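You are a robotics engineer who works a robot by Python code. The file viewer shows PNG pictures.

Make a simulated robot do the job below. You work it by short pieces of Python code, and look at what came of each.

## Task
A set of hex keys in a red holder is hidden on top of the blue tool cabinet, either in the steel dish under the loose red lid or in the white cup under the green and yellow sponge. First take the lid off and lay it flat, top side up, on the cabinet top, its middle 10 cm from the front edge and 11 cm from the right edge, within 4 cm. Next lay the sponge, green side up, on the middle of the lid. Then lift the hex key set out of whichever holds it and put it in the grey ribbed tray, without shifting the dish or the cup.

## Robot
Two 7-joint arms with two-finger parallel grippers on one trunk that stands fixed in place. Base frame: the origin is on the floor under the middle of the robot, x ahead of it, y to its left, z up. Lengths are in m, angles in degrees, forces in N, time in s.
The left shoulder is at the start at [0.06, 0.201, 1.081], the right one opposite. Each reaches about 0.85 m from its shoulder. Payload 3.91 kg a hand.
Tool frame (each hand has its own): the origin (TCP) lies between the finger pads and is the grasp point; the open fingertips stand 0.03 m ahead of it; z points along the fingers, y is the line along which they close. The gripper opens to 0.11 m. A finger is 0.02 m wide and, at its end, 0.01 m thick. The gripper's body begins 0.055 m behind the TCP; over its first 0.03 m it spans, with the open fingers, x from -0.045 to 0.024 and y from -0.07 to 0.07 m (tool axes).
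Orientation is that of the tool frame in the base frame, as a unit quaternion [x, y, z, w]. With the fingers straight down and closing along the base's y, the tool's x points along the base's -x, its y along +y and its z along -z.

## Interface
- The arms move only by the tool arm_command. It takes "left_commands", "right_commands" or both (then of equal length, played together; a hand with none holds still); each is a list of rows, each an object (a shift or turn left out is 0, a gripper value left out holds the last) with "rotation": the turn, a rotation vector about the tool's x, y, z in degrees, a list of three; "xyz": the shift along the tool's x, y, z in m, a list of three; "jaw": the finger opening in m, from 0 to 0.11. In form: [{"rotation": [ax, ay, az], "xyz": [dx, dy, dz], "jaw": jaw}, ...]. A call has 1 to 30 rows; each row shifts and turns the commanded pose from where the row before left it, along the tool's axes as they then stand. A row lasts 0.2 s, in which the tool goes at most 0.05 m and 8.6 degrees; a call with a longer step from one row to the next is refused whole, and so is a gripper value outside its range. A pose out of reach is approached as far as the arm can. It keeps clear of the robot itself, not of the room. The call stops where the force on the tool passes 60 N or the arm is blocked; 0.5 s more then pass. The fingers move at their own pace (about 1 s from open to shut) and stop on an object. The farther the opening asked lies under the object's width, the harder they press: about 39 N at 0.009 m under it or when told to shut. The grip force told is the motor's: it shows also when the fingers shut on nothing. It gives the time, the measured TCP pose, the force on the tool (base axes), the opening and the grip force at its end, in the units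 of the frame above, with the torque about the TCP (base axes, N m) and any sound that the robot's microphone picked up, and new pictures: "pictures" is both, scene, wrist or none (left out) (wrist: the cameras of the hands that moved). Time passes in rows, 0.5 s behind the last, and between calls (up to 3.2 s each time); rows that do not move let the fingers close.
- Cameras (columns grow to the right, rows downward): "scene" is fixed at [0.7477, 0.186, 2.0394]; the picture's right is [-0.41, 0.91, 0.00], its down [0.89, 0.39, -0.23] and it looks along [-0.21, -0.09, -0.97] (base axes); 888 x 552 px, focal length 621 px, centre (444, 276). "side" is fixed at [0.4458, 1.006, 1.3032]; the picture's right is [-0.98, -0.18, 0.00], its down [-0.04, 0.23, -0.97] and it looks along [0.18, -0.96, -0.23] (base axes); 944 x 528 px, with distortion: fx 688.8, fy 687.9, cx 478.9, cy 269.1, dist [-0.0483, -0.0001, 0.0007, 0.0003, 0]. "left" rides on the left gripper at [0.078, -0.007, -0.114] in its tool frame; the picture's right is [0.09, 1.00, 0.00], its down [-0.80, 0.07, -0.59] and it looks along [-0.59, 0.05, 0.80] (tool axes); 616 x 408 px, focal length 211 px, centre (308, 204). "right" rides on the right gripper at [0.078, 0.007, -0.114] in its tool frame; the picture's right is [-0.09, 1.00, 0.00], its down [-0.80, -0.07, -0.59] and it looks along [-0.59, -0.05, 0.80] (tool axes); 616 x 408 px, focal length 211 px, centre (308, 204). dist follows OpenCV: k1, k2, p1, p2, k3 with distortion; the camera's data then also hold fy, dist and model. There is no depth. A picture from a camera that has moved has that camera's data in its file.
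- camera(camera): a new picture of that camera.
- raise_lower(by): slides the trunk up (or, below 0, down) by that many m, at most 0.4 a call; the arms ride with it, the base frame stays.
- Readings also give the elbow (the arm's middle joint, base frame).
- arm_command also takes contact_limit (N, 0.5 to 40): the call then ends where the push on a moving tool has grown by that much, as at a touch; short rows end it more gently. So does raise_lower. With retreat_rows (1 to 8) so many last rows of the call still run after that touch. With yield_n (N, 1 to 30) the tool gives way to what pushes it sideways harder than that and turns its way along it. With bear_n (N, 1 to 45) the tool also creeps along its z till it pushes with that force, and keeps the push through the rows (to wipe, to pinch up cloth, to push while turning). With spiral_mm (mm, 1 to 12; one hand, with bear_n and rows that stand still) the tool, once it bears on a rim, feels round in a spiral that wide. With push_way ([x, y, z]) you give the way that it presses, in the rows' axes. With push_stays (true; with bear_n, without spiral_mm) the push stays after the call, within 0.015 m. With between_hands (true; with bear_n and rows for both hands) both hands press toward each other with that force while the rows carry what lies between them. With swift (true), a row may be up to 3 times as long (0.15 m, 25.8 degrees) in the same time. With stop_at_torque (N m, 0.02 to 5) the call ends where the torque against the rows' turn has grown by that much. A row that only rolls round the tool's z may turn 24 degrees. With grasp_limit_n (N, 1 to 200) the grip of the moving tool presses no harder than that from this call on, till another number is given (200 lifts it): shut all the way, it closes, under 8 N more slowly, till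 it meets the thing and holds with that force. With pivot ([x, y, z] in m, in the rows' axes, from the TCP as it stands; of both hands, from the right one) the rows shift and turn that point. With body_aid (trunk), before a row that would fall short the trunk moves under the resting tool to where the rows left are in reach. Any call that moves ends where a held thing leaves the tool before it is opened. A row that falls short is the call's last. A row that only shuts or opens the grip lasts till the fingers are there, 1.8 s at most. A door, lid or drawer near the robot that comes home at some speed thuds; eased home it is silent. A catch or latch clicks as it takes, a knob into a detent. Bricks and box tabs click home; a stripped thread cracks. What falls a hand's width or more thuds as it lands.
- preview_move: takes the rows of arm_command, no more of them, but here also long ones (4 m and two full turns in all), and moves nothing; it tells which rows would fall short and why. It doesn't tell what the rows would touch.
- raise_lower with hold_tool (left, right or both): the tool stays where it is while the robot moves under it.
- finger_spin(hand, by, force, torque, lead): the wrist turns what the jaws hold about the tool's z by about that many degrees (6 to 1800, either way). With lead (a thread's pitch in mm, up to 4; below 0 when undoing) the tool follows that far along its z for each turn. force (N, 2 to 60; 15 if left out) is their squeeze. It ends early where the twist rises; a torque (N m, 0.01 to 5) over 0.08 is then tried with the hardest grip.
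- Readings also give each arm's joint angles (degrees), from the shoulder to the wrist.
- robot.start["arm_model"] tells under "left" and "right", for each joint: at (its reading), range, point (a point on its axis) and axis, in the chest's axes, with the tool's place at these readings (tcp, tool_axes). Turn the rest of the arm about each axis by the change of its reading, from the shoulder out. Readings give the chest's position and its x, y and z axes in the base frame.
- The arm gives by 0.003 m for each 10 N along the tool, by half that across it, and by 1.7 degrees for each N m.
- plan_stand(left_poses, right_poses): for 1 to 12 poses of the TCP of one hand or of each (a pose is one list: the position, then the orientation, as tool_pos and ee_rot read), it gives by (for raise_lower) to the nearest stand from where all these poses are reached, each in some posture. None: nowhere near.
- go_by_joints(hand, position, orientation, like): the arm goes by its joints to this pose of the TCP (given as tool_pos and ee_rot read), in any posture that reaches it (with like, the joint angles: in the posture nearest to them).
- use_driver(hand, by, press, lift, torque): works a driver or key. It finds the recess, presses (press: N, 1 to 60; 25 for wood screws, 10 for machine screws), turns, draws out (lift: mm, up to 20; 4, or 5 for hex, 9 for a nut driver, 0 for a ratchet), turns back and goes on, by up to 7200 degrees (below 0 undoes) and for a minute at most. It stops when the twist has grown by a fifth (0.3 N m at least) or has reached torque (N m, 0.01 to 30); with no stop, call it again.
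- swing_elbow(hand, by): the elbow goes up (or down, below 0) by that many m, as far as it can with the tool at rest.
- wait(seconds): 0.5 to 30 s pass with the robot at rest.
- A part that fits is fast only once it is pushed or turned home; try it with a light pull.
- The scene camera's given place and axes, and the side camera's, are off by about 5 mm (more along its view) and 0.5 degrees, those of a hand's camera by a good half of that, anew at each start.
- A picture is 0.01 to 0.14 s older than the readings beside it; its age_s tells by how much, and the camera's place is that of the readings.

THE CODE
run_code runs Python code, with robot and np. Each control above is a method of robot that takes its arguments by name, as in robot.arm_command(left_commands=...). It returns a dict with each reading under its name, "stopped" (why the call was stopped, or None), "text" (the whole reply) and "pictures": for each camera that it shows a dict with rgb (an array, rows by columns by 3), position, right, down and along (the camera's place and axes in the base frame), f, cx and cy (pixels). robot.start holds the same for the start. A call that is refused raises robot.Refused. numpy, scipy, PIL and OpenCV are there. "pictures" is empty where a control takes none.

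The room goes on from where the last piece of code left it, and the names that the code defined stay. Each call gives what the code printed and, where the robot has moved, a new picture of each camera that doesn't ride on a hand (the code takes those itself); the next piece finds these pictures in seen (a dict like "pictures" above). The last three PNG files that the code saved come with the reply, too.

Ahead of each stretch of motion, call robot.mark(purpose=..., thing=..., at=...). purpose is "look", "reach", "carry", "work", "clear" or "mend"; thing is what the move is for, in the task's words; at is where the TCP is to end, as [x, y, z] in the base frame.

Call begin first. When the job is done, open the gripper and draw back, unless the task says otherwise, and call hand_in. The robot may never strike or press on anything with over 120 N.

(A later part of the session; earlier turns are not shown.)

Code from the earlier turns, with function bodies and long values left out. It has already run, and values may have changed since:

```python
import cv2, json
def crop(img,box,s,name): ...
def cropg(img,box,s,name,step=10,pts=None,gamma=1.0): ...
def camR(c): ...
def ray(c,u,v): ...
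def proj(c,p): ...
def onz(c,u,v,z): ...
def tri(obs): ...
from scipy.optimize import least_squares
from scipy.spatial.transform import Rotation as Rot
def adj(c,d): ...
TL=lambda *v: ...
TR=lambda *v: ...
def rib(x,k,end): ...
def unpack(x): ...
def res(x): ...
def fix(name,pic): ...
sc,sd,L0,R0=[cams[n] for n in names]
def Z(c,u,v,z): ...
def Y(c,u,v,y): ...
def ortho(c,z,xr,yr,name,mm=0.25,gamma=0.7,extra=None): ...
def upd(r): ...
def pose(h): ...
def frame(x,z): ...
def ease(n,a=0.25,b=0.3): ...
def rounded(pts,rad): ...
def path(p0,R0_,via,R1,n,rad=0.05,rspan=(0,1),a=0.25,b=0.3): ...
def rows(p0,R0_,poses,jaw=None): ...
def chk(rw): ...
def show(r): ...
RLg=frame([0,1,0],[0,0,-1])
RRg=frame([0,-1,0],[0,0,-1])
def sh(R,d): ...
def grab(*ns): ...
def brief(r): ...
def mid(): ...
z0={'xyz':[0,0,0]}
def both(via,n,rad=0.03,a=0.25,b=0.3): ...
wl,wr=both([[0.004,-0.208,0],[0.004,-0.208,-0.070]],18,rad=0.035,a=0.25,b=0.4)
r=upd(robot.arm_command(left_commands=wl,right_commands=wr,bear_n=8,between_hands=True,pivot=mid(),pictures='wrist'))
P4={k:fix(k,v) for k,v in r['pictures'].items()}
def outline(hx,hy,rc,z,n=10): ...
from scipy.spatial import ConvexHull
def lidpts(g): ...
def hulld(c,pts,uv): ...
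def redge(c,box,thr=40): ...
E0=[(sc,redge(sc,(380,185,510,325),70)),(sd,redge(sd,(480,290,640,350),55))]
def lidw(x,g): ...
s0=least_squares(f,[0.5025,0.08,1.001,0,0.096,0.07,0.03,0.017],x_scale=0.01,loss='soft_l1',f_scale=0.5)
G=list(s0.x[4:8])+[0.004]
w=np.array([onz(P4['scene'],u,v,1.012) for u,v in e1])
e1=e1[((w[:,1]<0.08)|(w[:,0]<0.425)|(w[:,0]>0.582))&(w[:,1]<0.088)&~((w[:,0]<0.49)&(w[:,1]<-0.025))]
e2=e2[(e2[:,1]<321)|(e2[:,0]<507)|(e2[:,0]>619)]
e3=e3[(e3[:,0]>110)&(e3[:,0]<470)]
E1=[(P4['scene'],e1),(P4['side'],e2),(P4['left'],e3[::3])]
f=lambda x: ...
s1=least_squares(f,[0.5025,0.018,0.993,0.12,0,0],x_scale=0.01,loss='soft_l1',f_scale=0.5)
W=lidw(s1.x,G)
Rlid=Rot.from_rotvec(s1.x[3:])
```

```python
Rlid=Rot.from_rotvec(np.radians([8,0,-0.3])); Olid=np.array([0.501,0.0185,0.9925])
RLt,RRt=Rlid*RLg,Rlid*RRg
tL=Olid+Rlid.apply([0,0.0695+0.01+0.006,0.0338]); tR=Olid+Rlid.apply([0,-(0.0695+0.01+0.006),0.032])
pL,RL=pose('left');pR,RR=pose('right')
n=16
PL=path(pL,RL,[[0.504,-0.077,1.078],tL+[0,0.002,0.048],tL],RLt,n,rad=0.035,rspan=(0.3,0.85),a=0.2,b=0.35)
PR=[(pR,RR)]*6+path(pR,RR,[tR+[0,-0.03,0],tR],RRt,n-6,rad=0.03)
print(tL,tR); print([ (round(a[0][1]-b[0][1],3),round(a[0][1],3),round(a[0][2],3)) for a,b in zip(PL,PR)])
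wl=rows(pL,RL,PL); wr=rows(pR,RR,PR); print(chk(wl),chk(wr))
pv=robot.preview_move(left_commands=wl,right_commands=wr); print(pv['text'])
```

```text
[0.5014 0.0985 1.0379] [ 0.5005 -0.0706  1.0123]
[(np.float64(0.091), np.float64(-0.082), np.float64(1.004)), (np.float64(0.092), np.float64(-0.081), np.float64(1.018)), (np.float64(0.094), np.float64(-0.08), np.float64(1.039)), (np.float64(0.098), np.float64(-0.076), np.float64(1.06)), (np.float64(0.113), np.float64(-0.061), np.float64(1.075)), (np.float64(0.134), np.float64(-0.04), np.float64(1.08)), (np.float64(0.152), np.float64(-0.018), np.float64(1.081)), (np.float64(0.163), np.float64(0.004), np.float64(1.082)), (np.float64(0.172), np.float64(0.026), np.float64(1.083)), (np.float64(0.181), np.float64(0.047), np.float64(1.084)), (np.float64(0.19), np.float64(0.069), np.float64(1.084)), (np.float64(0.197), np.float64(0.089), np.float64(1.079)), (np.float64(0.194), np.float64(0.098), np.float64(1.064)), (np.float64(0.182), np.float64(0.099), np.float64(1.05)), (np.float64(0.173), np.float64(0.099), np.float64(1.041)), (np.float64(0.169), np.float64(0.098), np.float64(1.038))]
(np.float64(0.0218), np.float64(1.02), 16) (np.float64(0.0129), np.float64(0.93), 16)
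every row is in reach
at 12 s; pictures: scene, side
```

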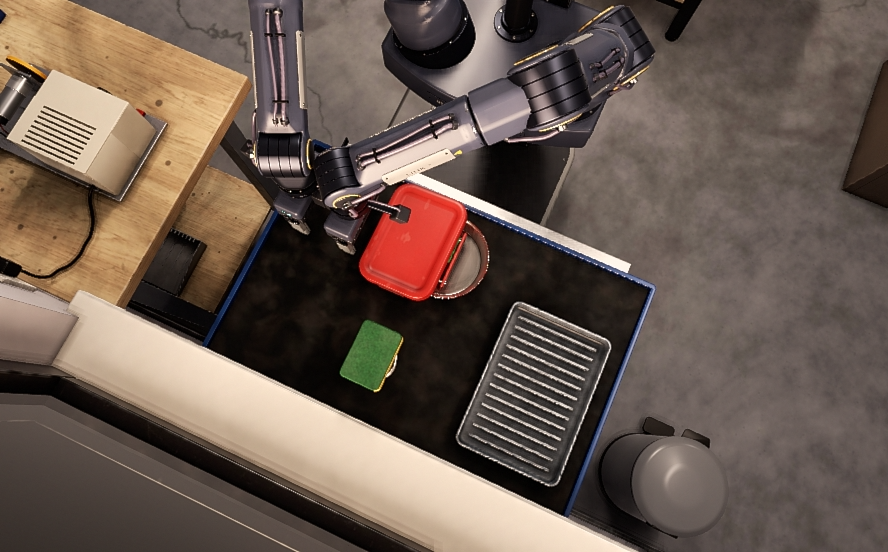

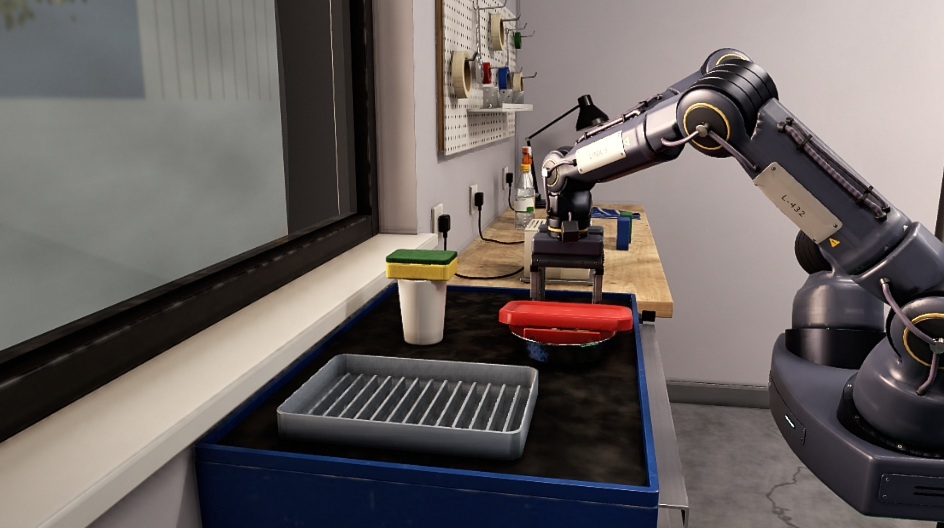

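```python
robot.mark(purpose='mend',thing='red lid',at=[float(v) for v in tR])
n=14
PL=path(pL,RL,[[0.504,-0.077,1.078],tL+[0,0.002,0.045],tL+[0,0.001,0.024]],RLt,n,rad=0.035,rspan=(0.3,0.95),a=0.2,b=0.35)
PR=[(pR,RR)]*5+path(pR,RR,[tR+[0,-0.008,-0.001]],RRt,n-5)
wl=rows(pL,RL,PL); wr=rows(pR,RR,PR)
r=upd(robot.arm_command(left_commands=wl,right_commands=wr,pictures='wrist'));brief(r)
P5={k:fix(k,v) for k,v in r['pictures'].items()};P5.update(grab('side','scene'))
G=[0.0953,0.0697,0.030,0.0172,0.004]
W=Rlid.apply(lidpts(G))+Olid
cropg(P5['left']['rgb'],(160,90,460,260),4,'a.png',step=20,gamma=0.8,pts=proj(P5['left'],W[:40])-.5)
cropg(P5['right']['rgb'],(160,90,460,260),4,'b.png',step=20,gamma=0.8,pts=proj(P5['right'],W[:40])-.5)
cropg(P5['side']['rgb'],(480,260,650,380),8,'c.png',gamma=0.6)
```

```text
stopped None t 15.3
left [0.5022, 0.0993, 1.0615] [0.706, 0.705, 0.046, -0.047] F [-0.5, 0.6, 0.2] T [0.01, 0.01, 0.01] w 0.0851 g 0.1
right [0.4987, -0.0776, 1.0106] [-0.703, 0.707, 0.049, 0.051] F [0.3, 0.4, -0.6] T [0.02, -0.01, 0.02] w 0.0849 g 0.0
at 15 s; pictures: scene, side, a.png, b.png, c.png
```

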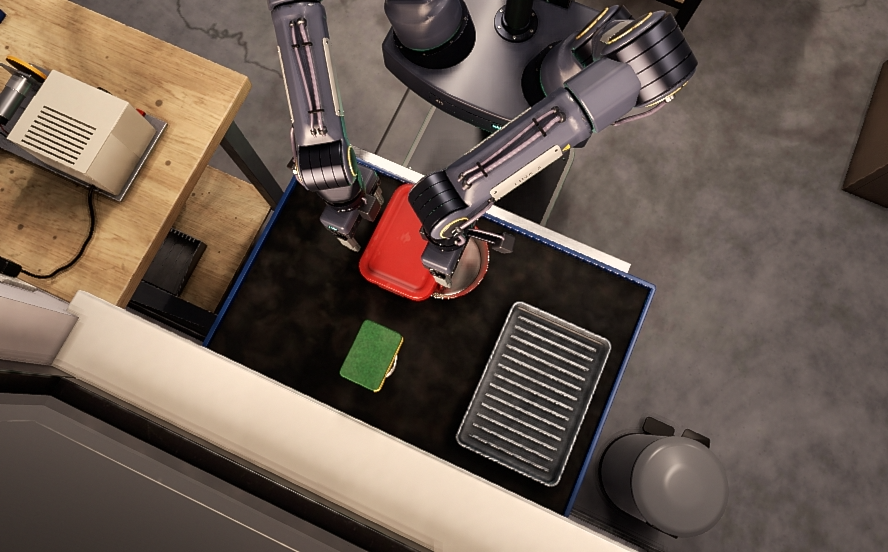

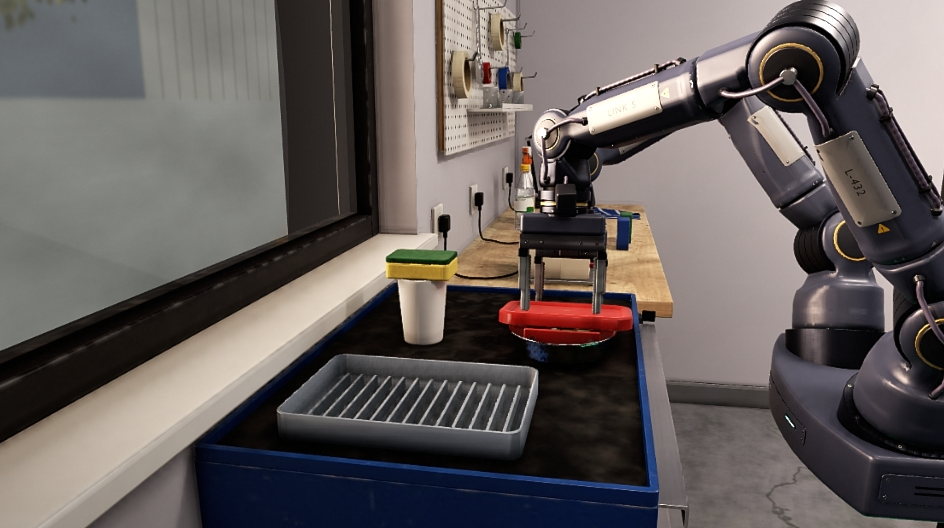

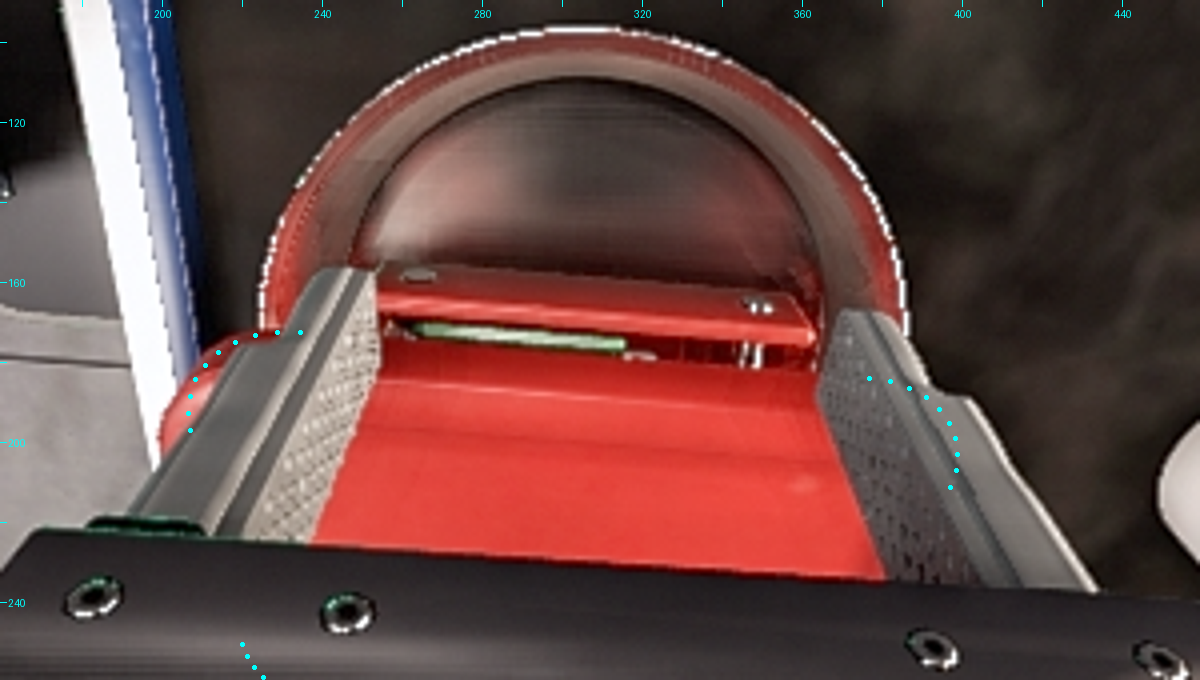

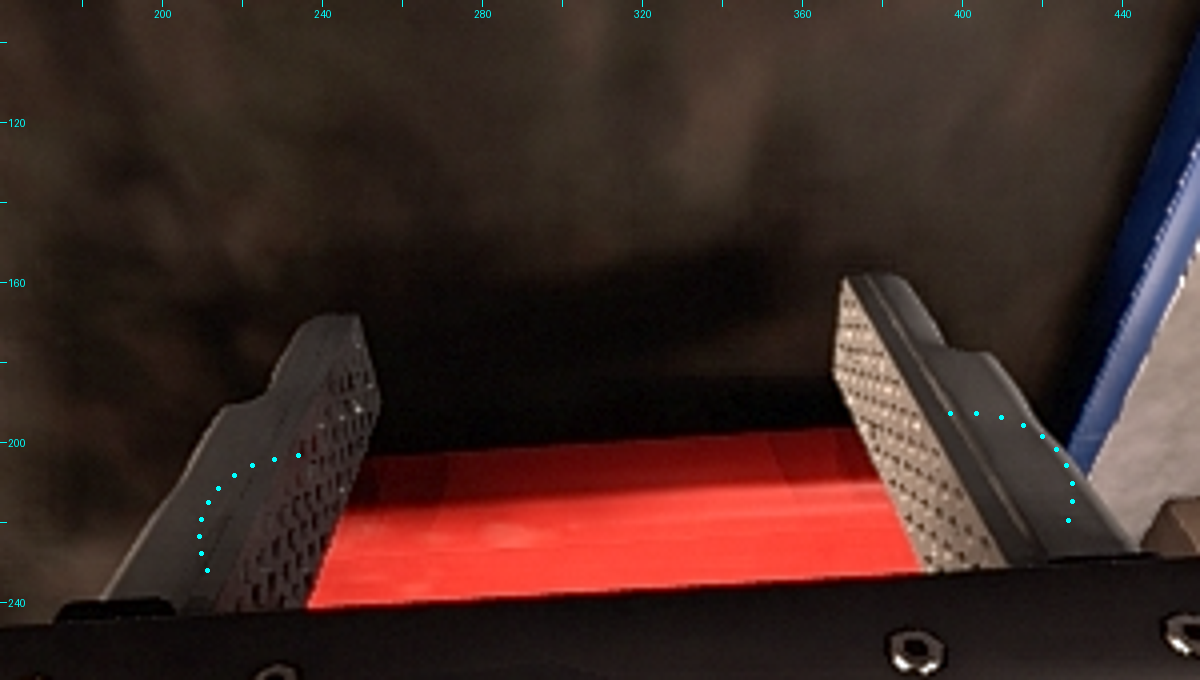

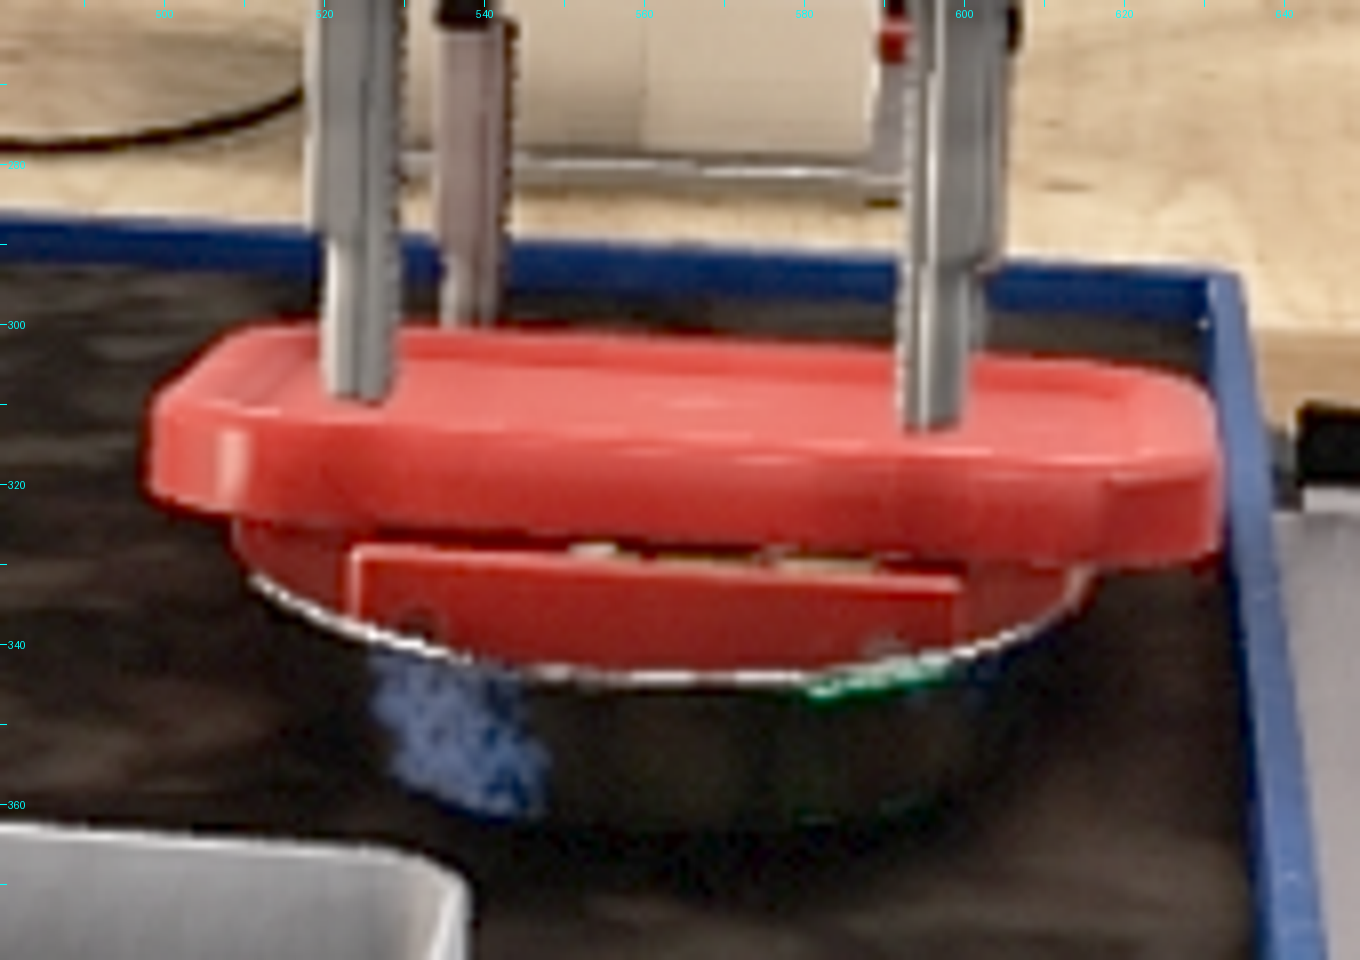

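```python
tL=Olid+Rlid.apply([0,0.0695+0.01+0.0015,0.0335]); tR=Olid+Rlid.apply([0,-(0.068+0.01+0.0015),0.032])
pL,RL=pose('left');pR,RR=pose('right')
wl=rows(pL,RL,path(pL,RL,[tL+[0,0.003,0.003],tL],RLt,5,rad=0.005)); wr=rows(pR,RR,path(pR,RR,[tR],RRt,5))
r=upd(robot.arm_command(left_commands=wl,right_commands=wr));brief(r);print(tL,tR)
r=upd(robot.arm_command(left_commands=[z0]*4,right_commands=[z0]*4,bear_n=10,between_hands=True,pivot=mid(),pictures='wrist'));brief(r)
P6={k:fix(k,v) for k,v in r['pictures'].items()};P6.update(grab('side'))
cropg(P6['left']['rgb'],(160,90,460,260),4,'a.png',step=20,gamma=0.8)
cropg(P6['right']['rgb'],(160,90,460,260),4,'b.png',step=20,gamma=0.8)
cropg(P6['side']['rgb'],(480,260,650,380),8,'c.png',gamma=0.6)
```

```text
stopped None t 16.7
left [0.5012, 0.0939, 1.0369] [0.708, 0.703, 0.05, -0.051] F [-0.6, 0.4, 0.6] T [0.01, -0.02, -0.03] w 0.0851 g 0.1
right [0.5022, -0.0675, 1.0136] [-0.704, 0.707, 0.049, 0.049] F [-0.7, 0.3, -0.1] T [-0.02, 0.03, 0.03] w 0.0849 g 0.2
[0.5014 0.094  1.0369] [ 0.5006 -0.0647  1.0131]
stopped None t 17.7
left [0.501, 0.0928, 1.0372] [0.708, 0.702, 0.053, -0.056] F [-0.7, 10.4, 3.6] T [0.21, 0.04, -0.12] w 0.0851 g 0.4
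right [0.5029, -0.0639, 1.0133] [-0.703, 0.708, 0.045, 0.047] F [1.0, -9.8, -0.1] T [-0.18, 0.02, -0.02] w 0.0849 g 0.0
at 18 s; pictures: scene, side, a.png, b.png, c.png
```

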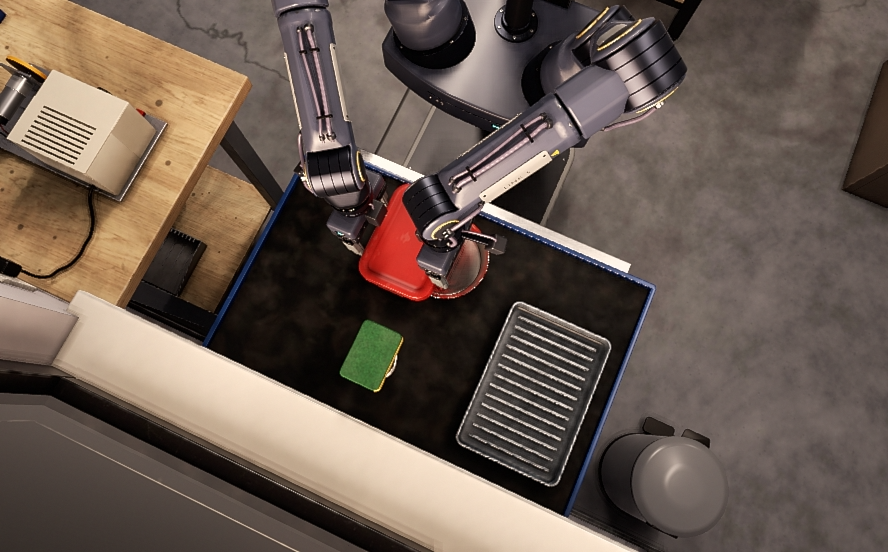

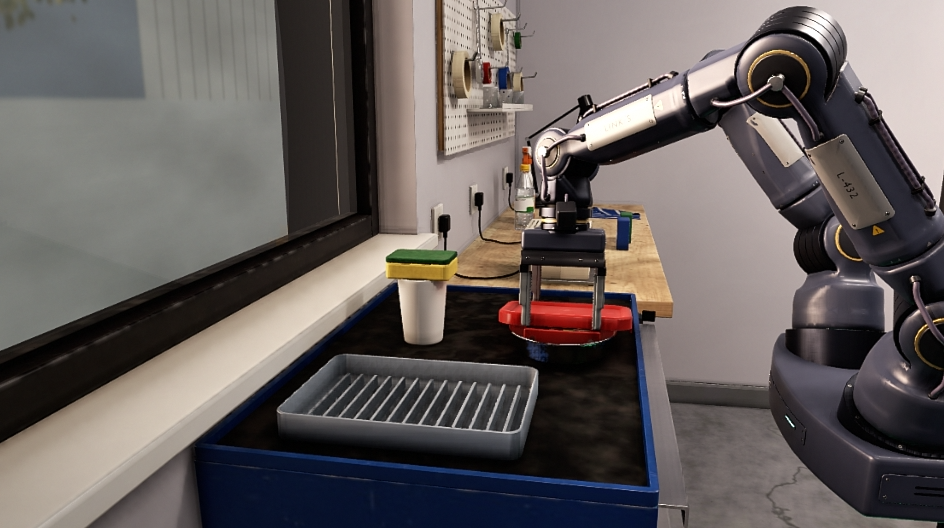

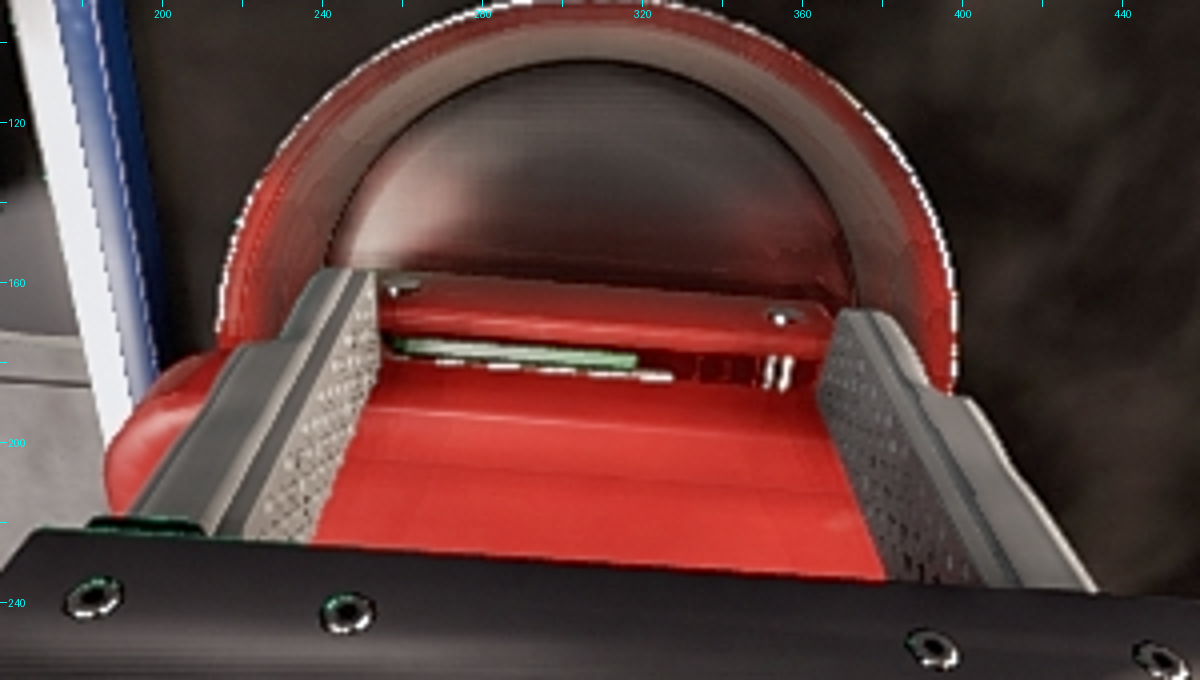

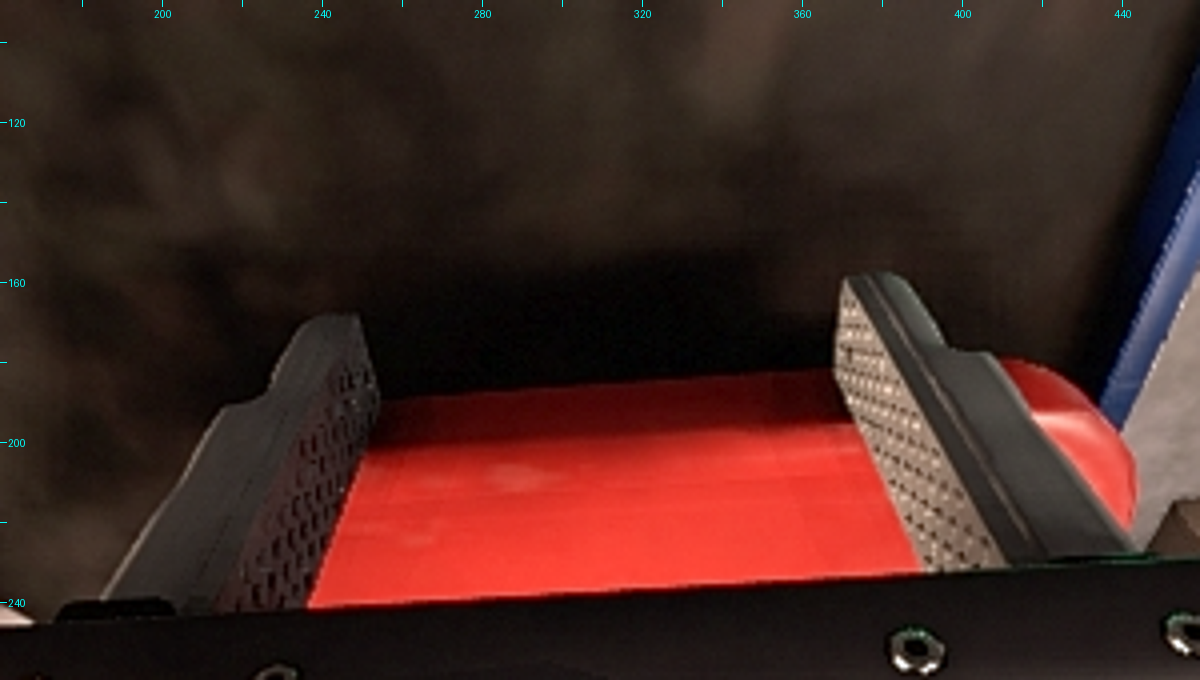

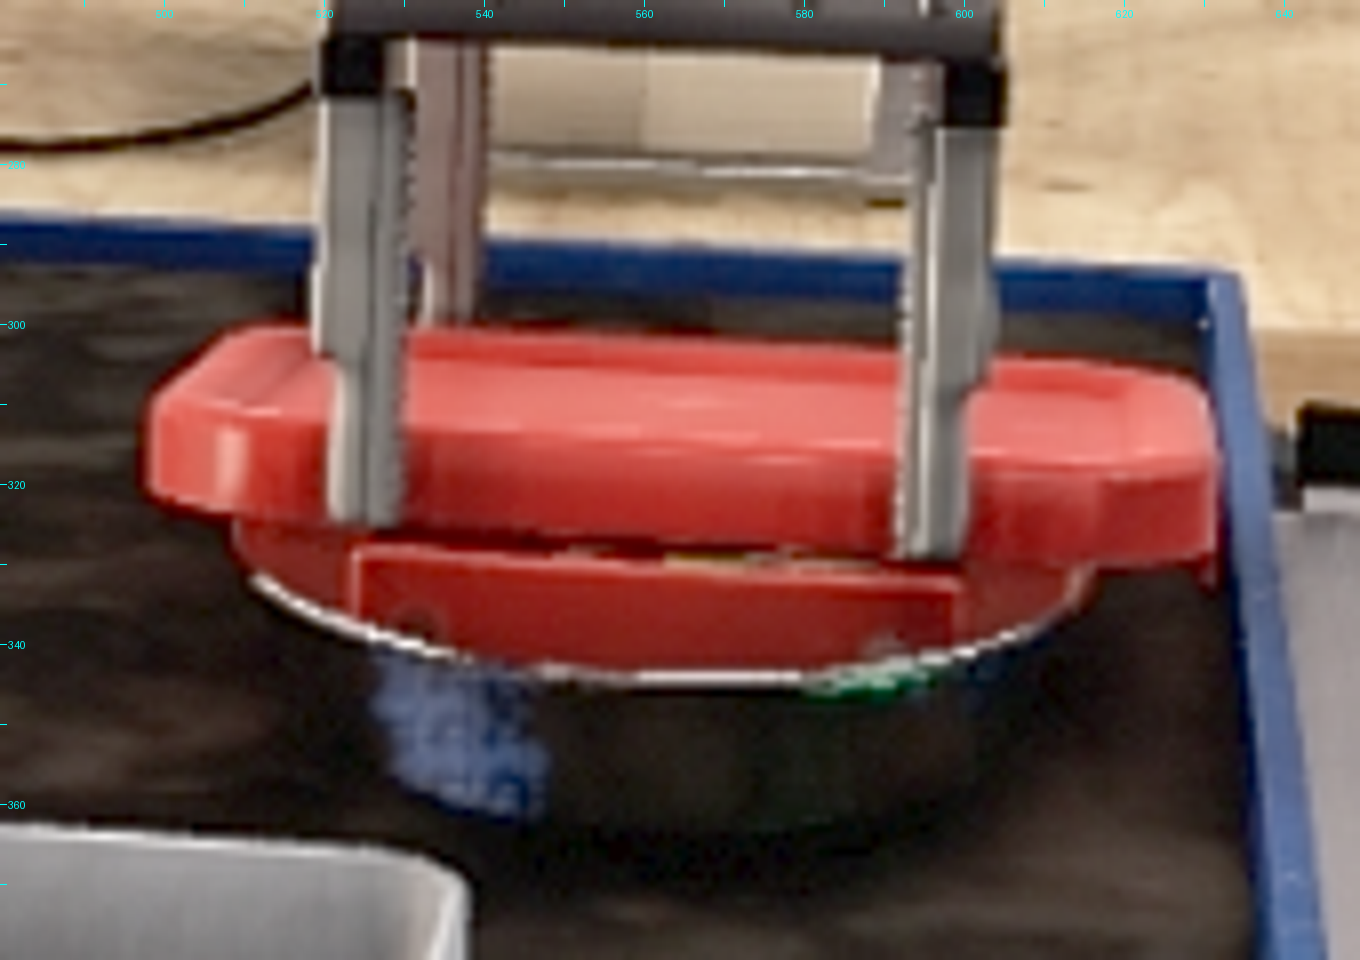

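```python
robot.mark(purpose='carry',thing='red lid',at=[0.506,-0.206,0.993])
n=8; s=ease(n); dR=Rlid.inv()
poses=[(np.array([0.001,0,0.022])*si,Rot.from_rotvec(dR.as_rotvec()*si)) for si in s]
wl=rows(np.zeros(3),RLt,[(p,Q*RLt) for p,Q in poses]); wr=rows(np.zeros(3),RRt,[(p,Q*RRt) for p,Q in poses])
r=upd(robot.arm_command(left_commands=wl,right_commands=wr,bear_n=20,between_hands=True,pivot=mid(),pictures='wrist'));brief(r)
P7={k:fix(k,v) for k,v in r['pictures'].items()};P7.update(grab('side'))
cropg(P7['left']['rgb'],(160,90,460,260),4,'a.png',step=20,gamma=0.8)
cropg(P7['right']['rgb'],(160,90,460,260),4,'b.png',step=20,gamma=0.8)
cropg(P7['side']['rgb'],(480,260,650,380),8,'c.png',gamma=0.6)
```

```text
stopped None t 19.7
left [0.5025, 0.0939, 1.0464] [0.707, 0.707, 0.01, -0.014] F [-0.2, 20.2, -0.8] T [0.38, -0.01, -0.11] w 0.0851 g 0.6
right [0.5059, -0.0652, 1.0456] [0.708, -0.706, 0.007, 0.01] F [0.5, -20.2, 0.1] T [-0.36, -0.02, 0.16] w 0.0849 g 0.1
at 20 s; pictures: scene, side, a.png, b.png, c.png
```

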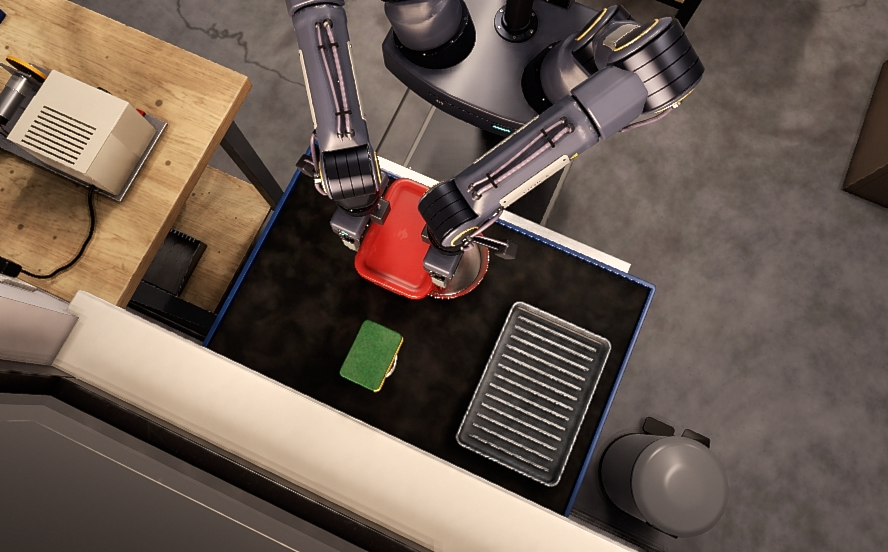

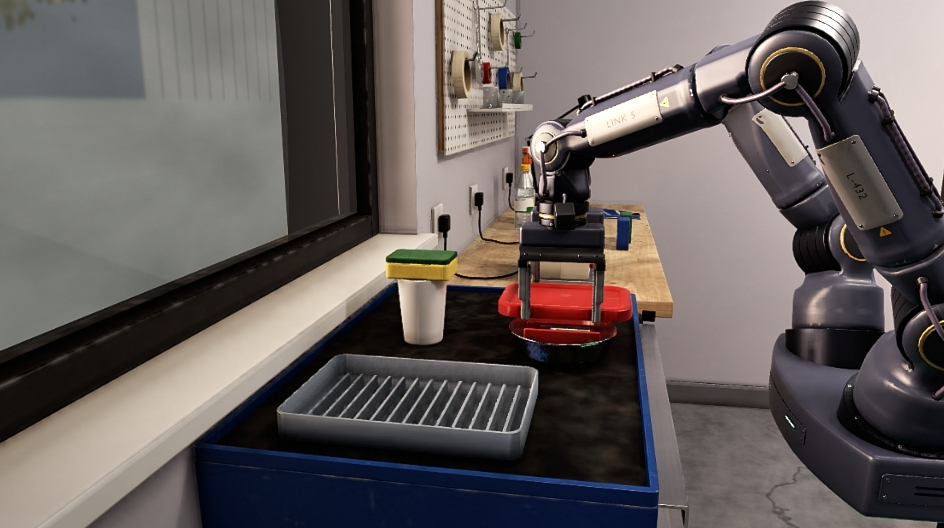

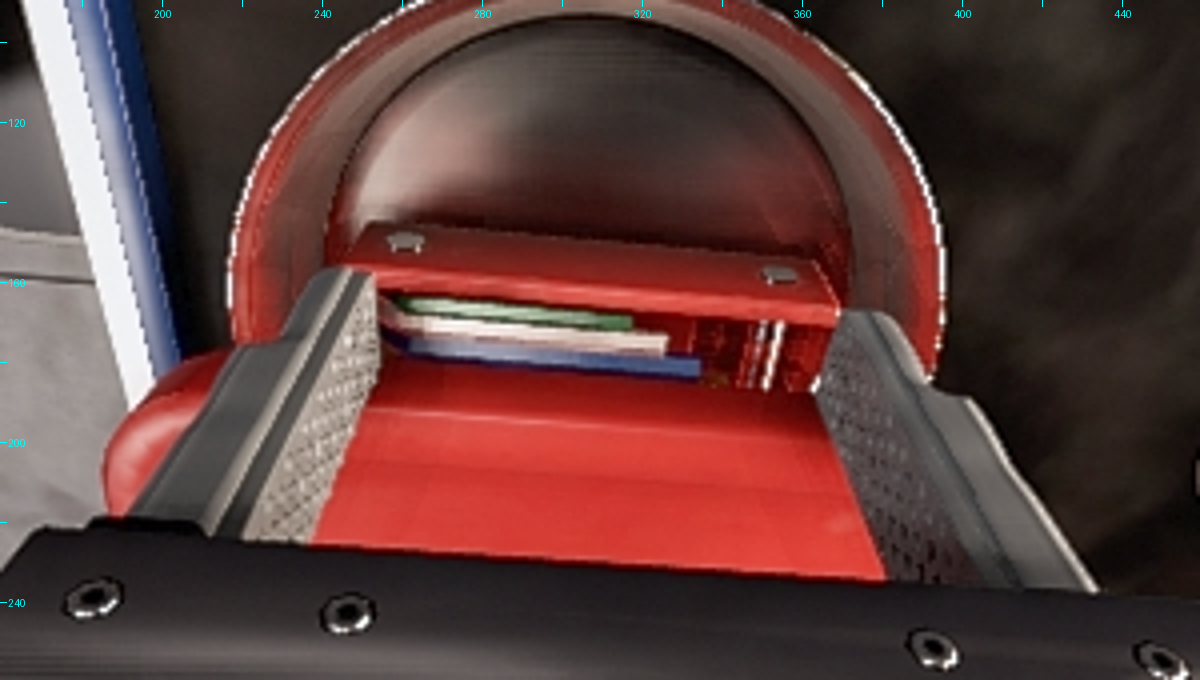

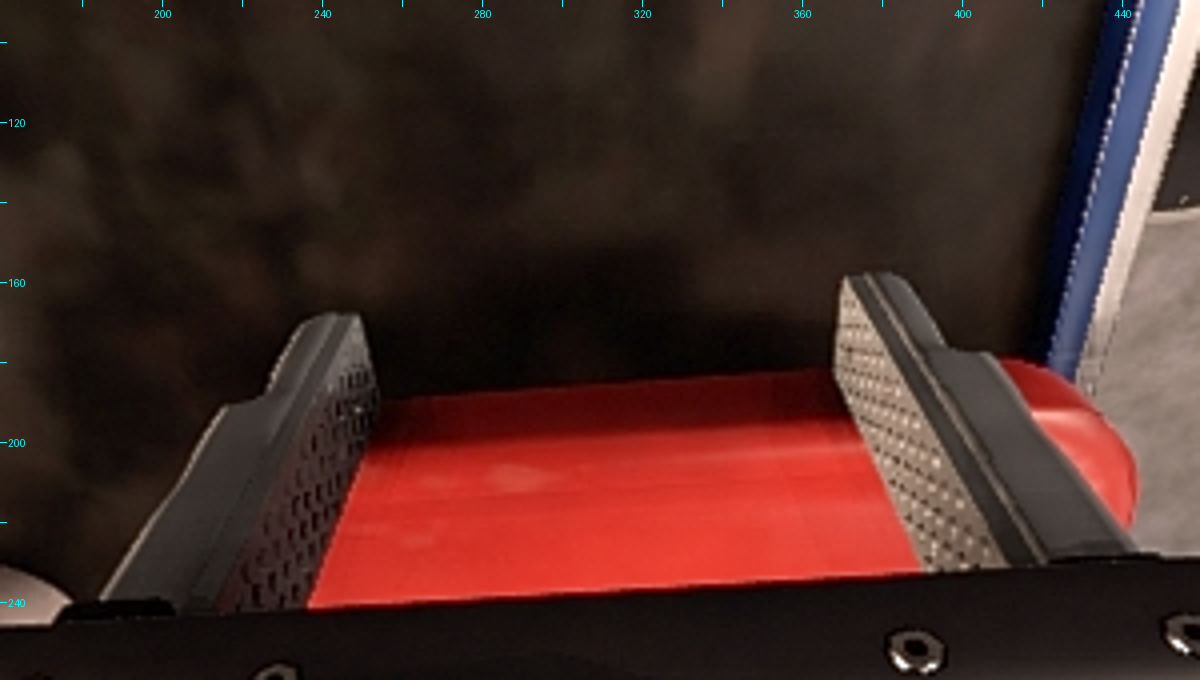

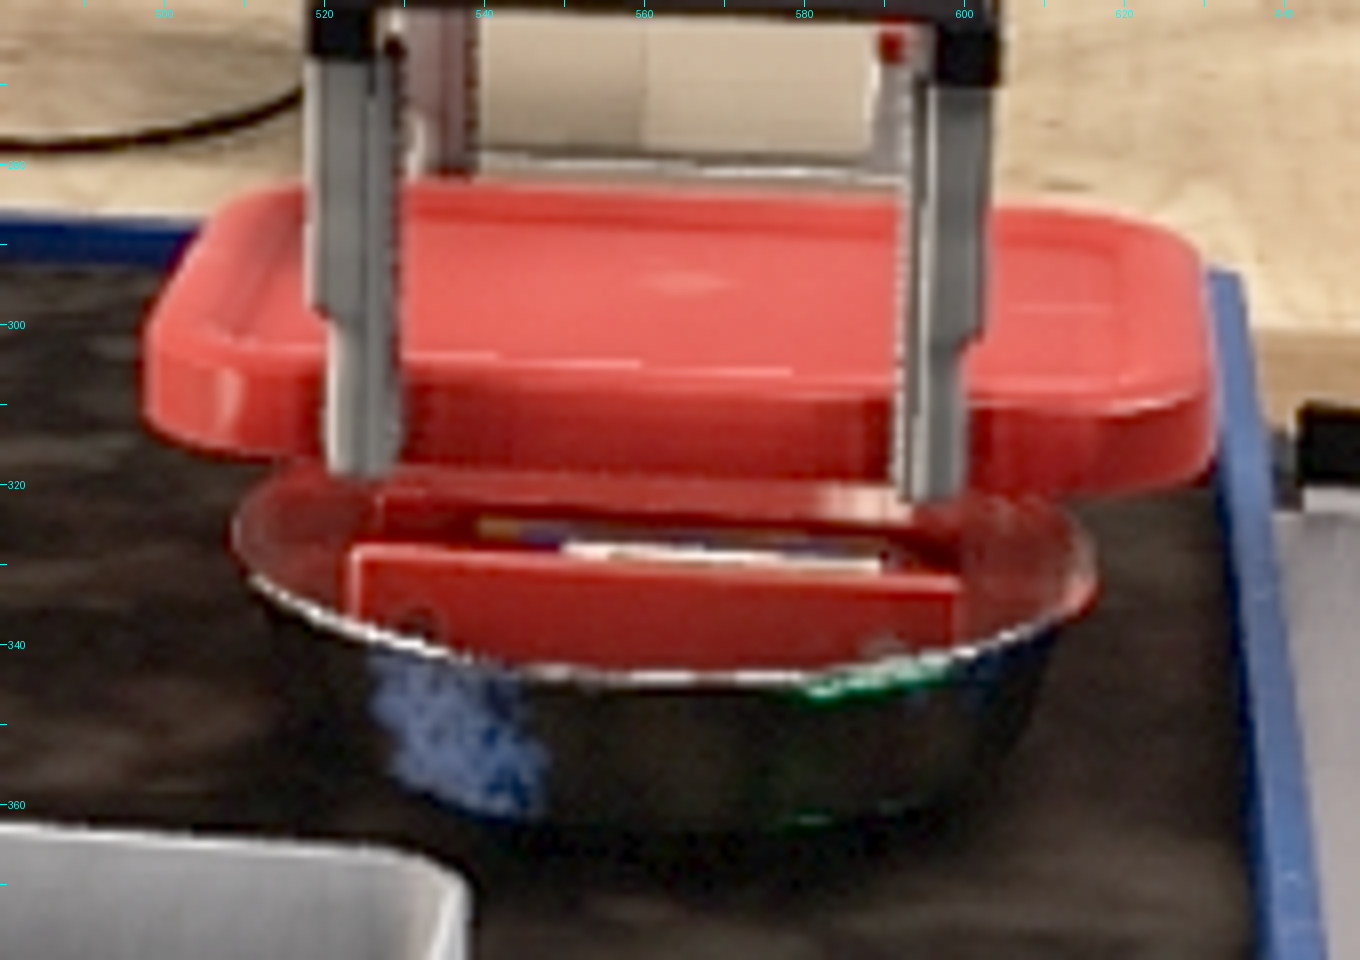

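```python
wl,wr=both([[0.002,-0.141,0],[0.002,-0.141,-0.045]],29,rad=0.025,a=0.2,b=0.2)
print(chk([dict(w,rotation=[0,0,0]) for w in wl]))
r=upd(robot.arm_command(left_commands=wl,right_commands=wr,bear_n=20,between_hands=True,pivot=mid(),pictures='wrist'));brief(r)
P8={k:fix(k,v) for k,v in r['pictures'].items()};P8.update(grab('side','scene'))
cropg(P8['left']['rgb'],(100,20,520,260),3,'a.png',step=20,gamma=0.7)
cropg(P8['right']['rgb'],(100,20,520,260),3,'b.png',step=20,gamma=0.7)
cropg(P8['side']['rgb'],(480,260,650,380),8,'c.png',gamma=0.6)
```

```text
(np.float64(0.0071), np.float64(0.0), 29)
stopped None t 25.9
left [0.5052, -0.0477, 1.0014] [0.709, 0.705, 0.009, -0.011] F [-1.0, 19.8, 2.4] T [0.31, -0.01, -0.13] w 0.0851 g 0.0
right [0.5067, -0.2055, 1.0027] [-0.705, 0.709, -0.008, -0.009] F [1.2, -20.0, 1.0] T [-0.36, -0.13, 0.03] w 0.0849 g 0.0
at 26 s; pictures: scene, side, a.png, b.png, c.png
```

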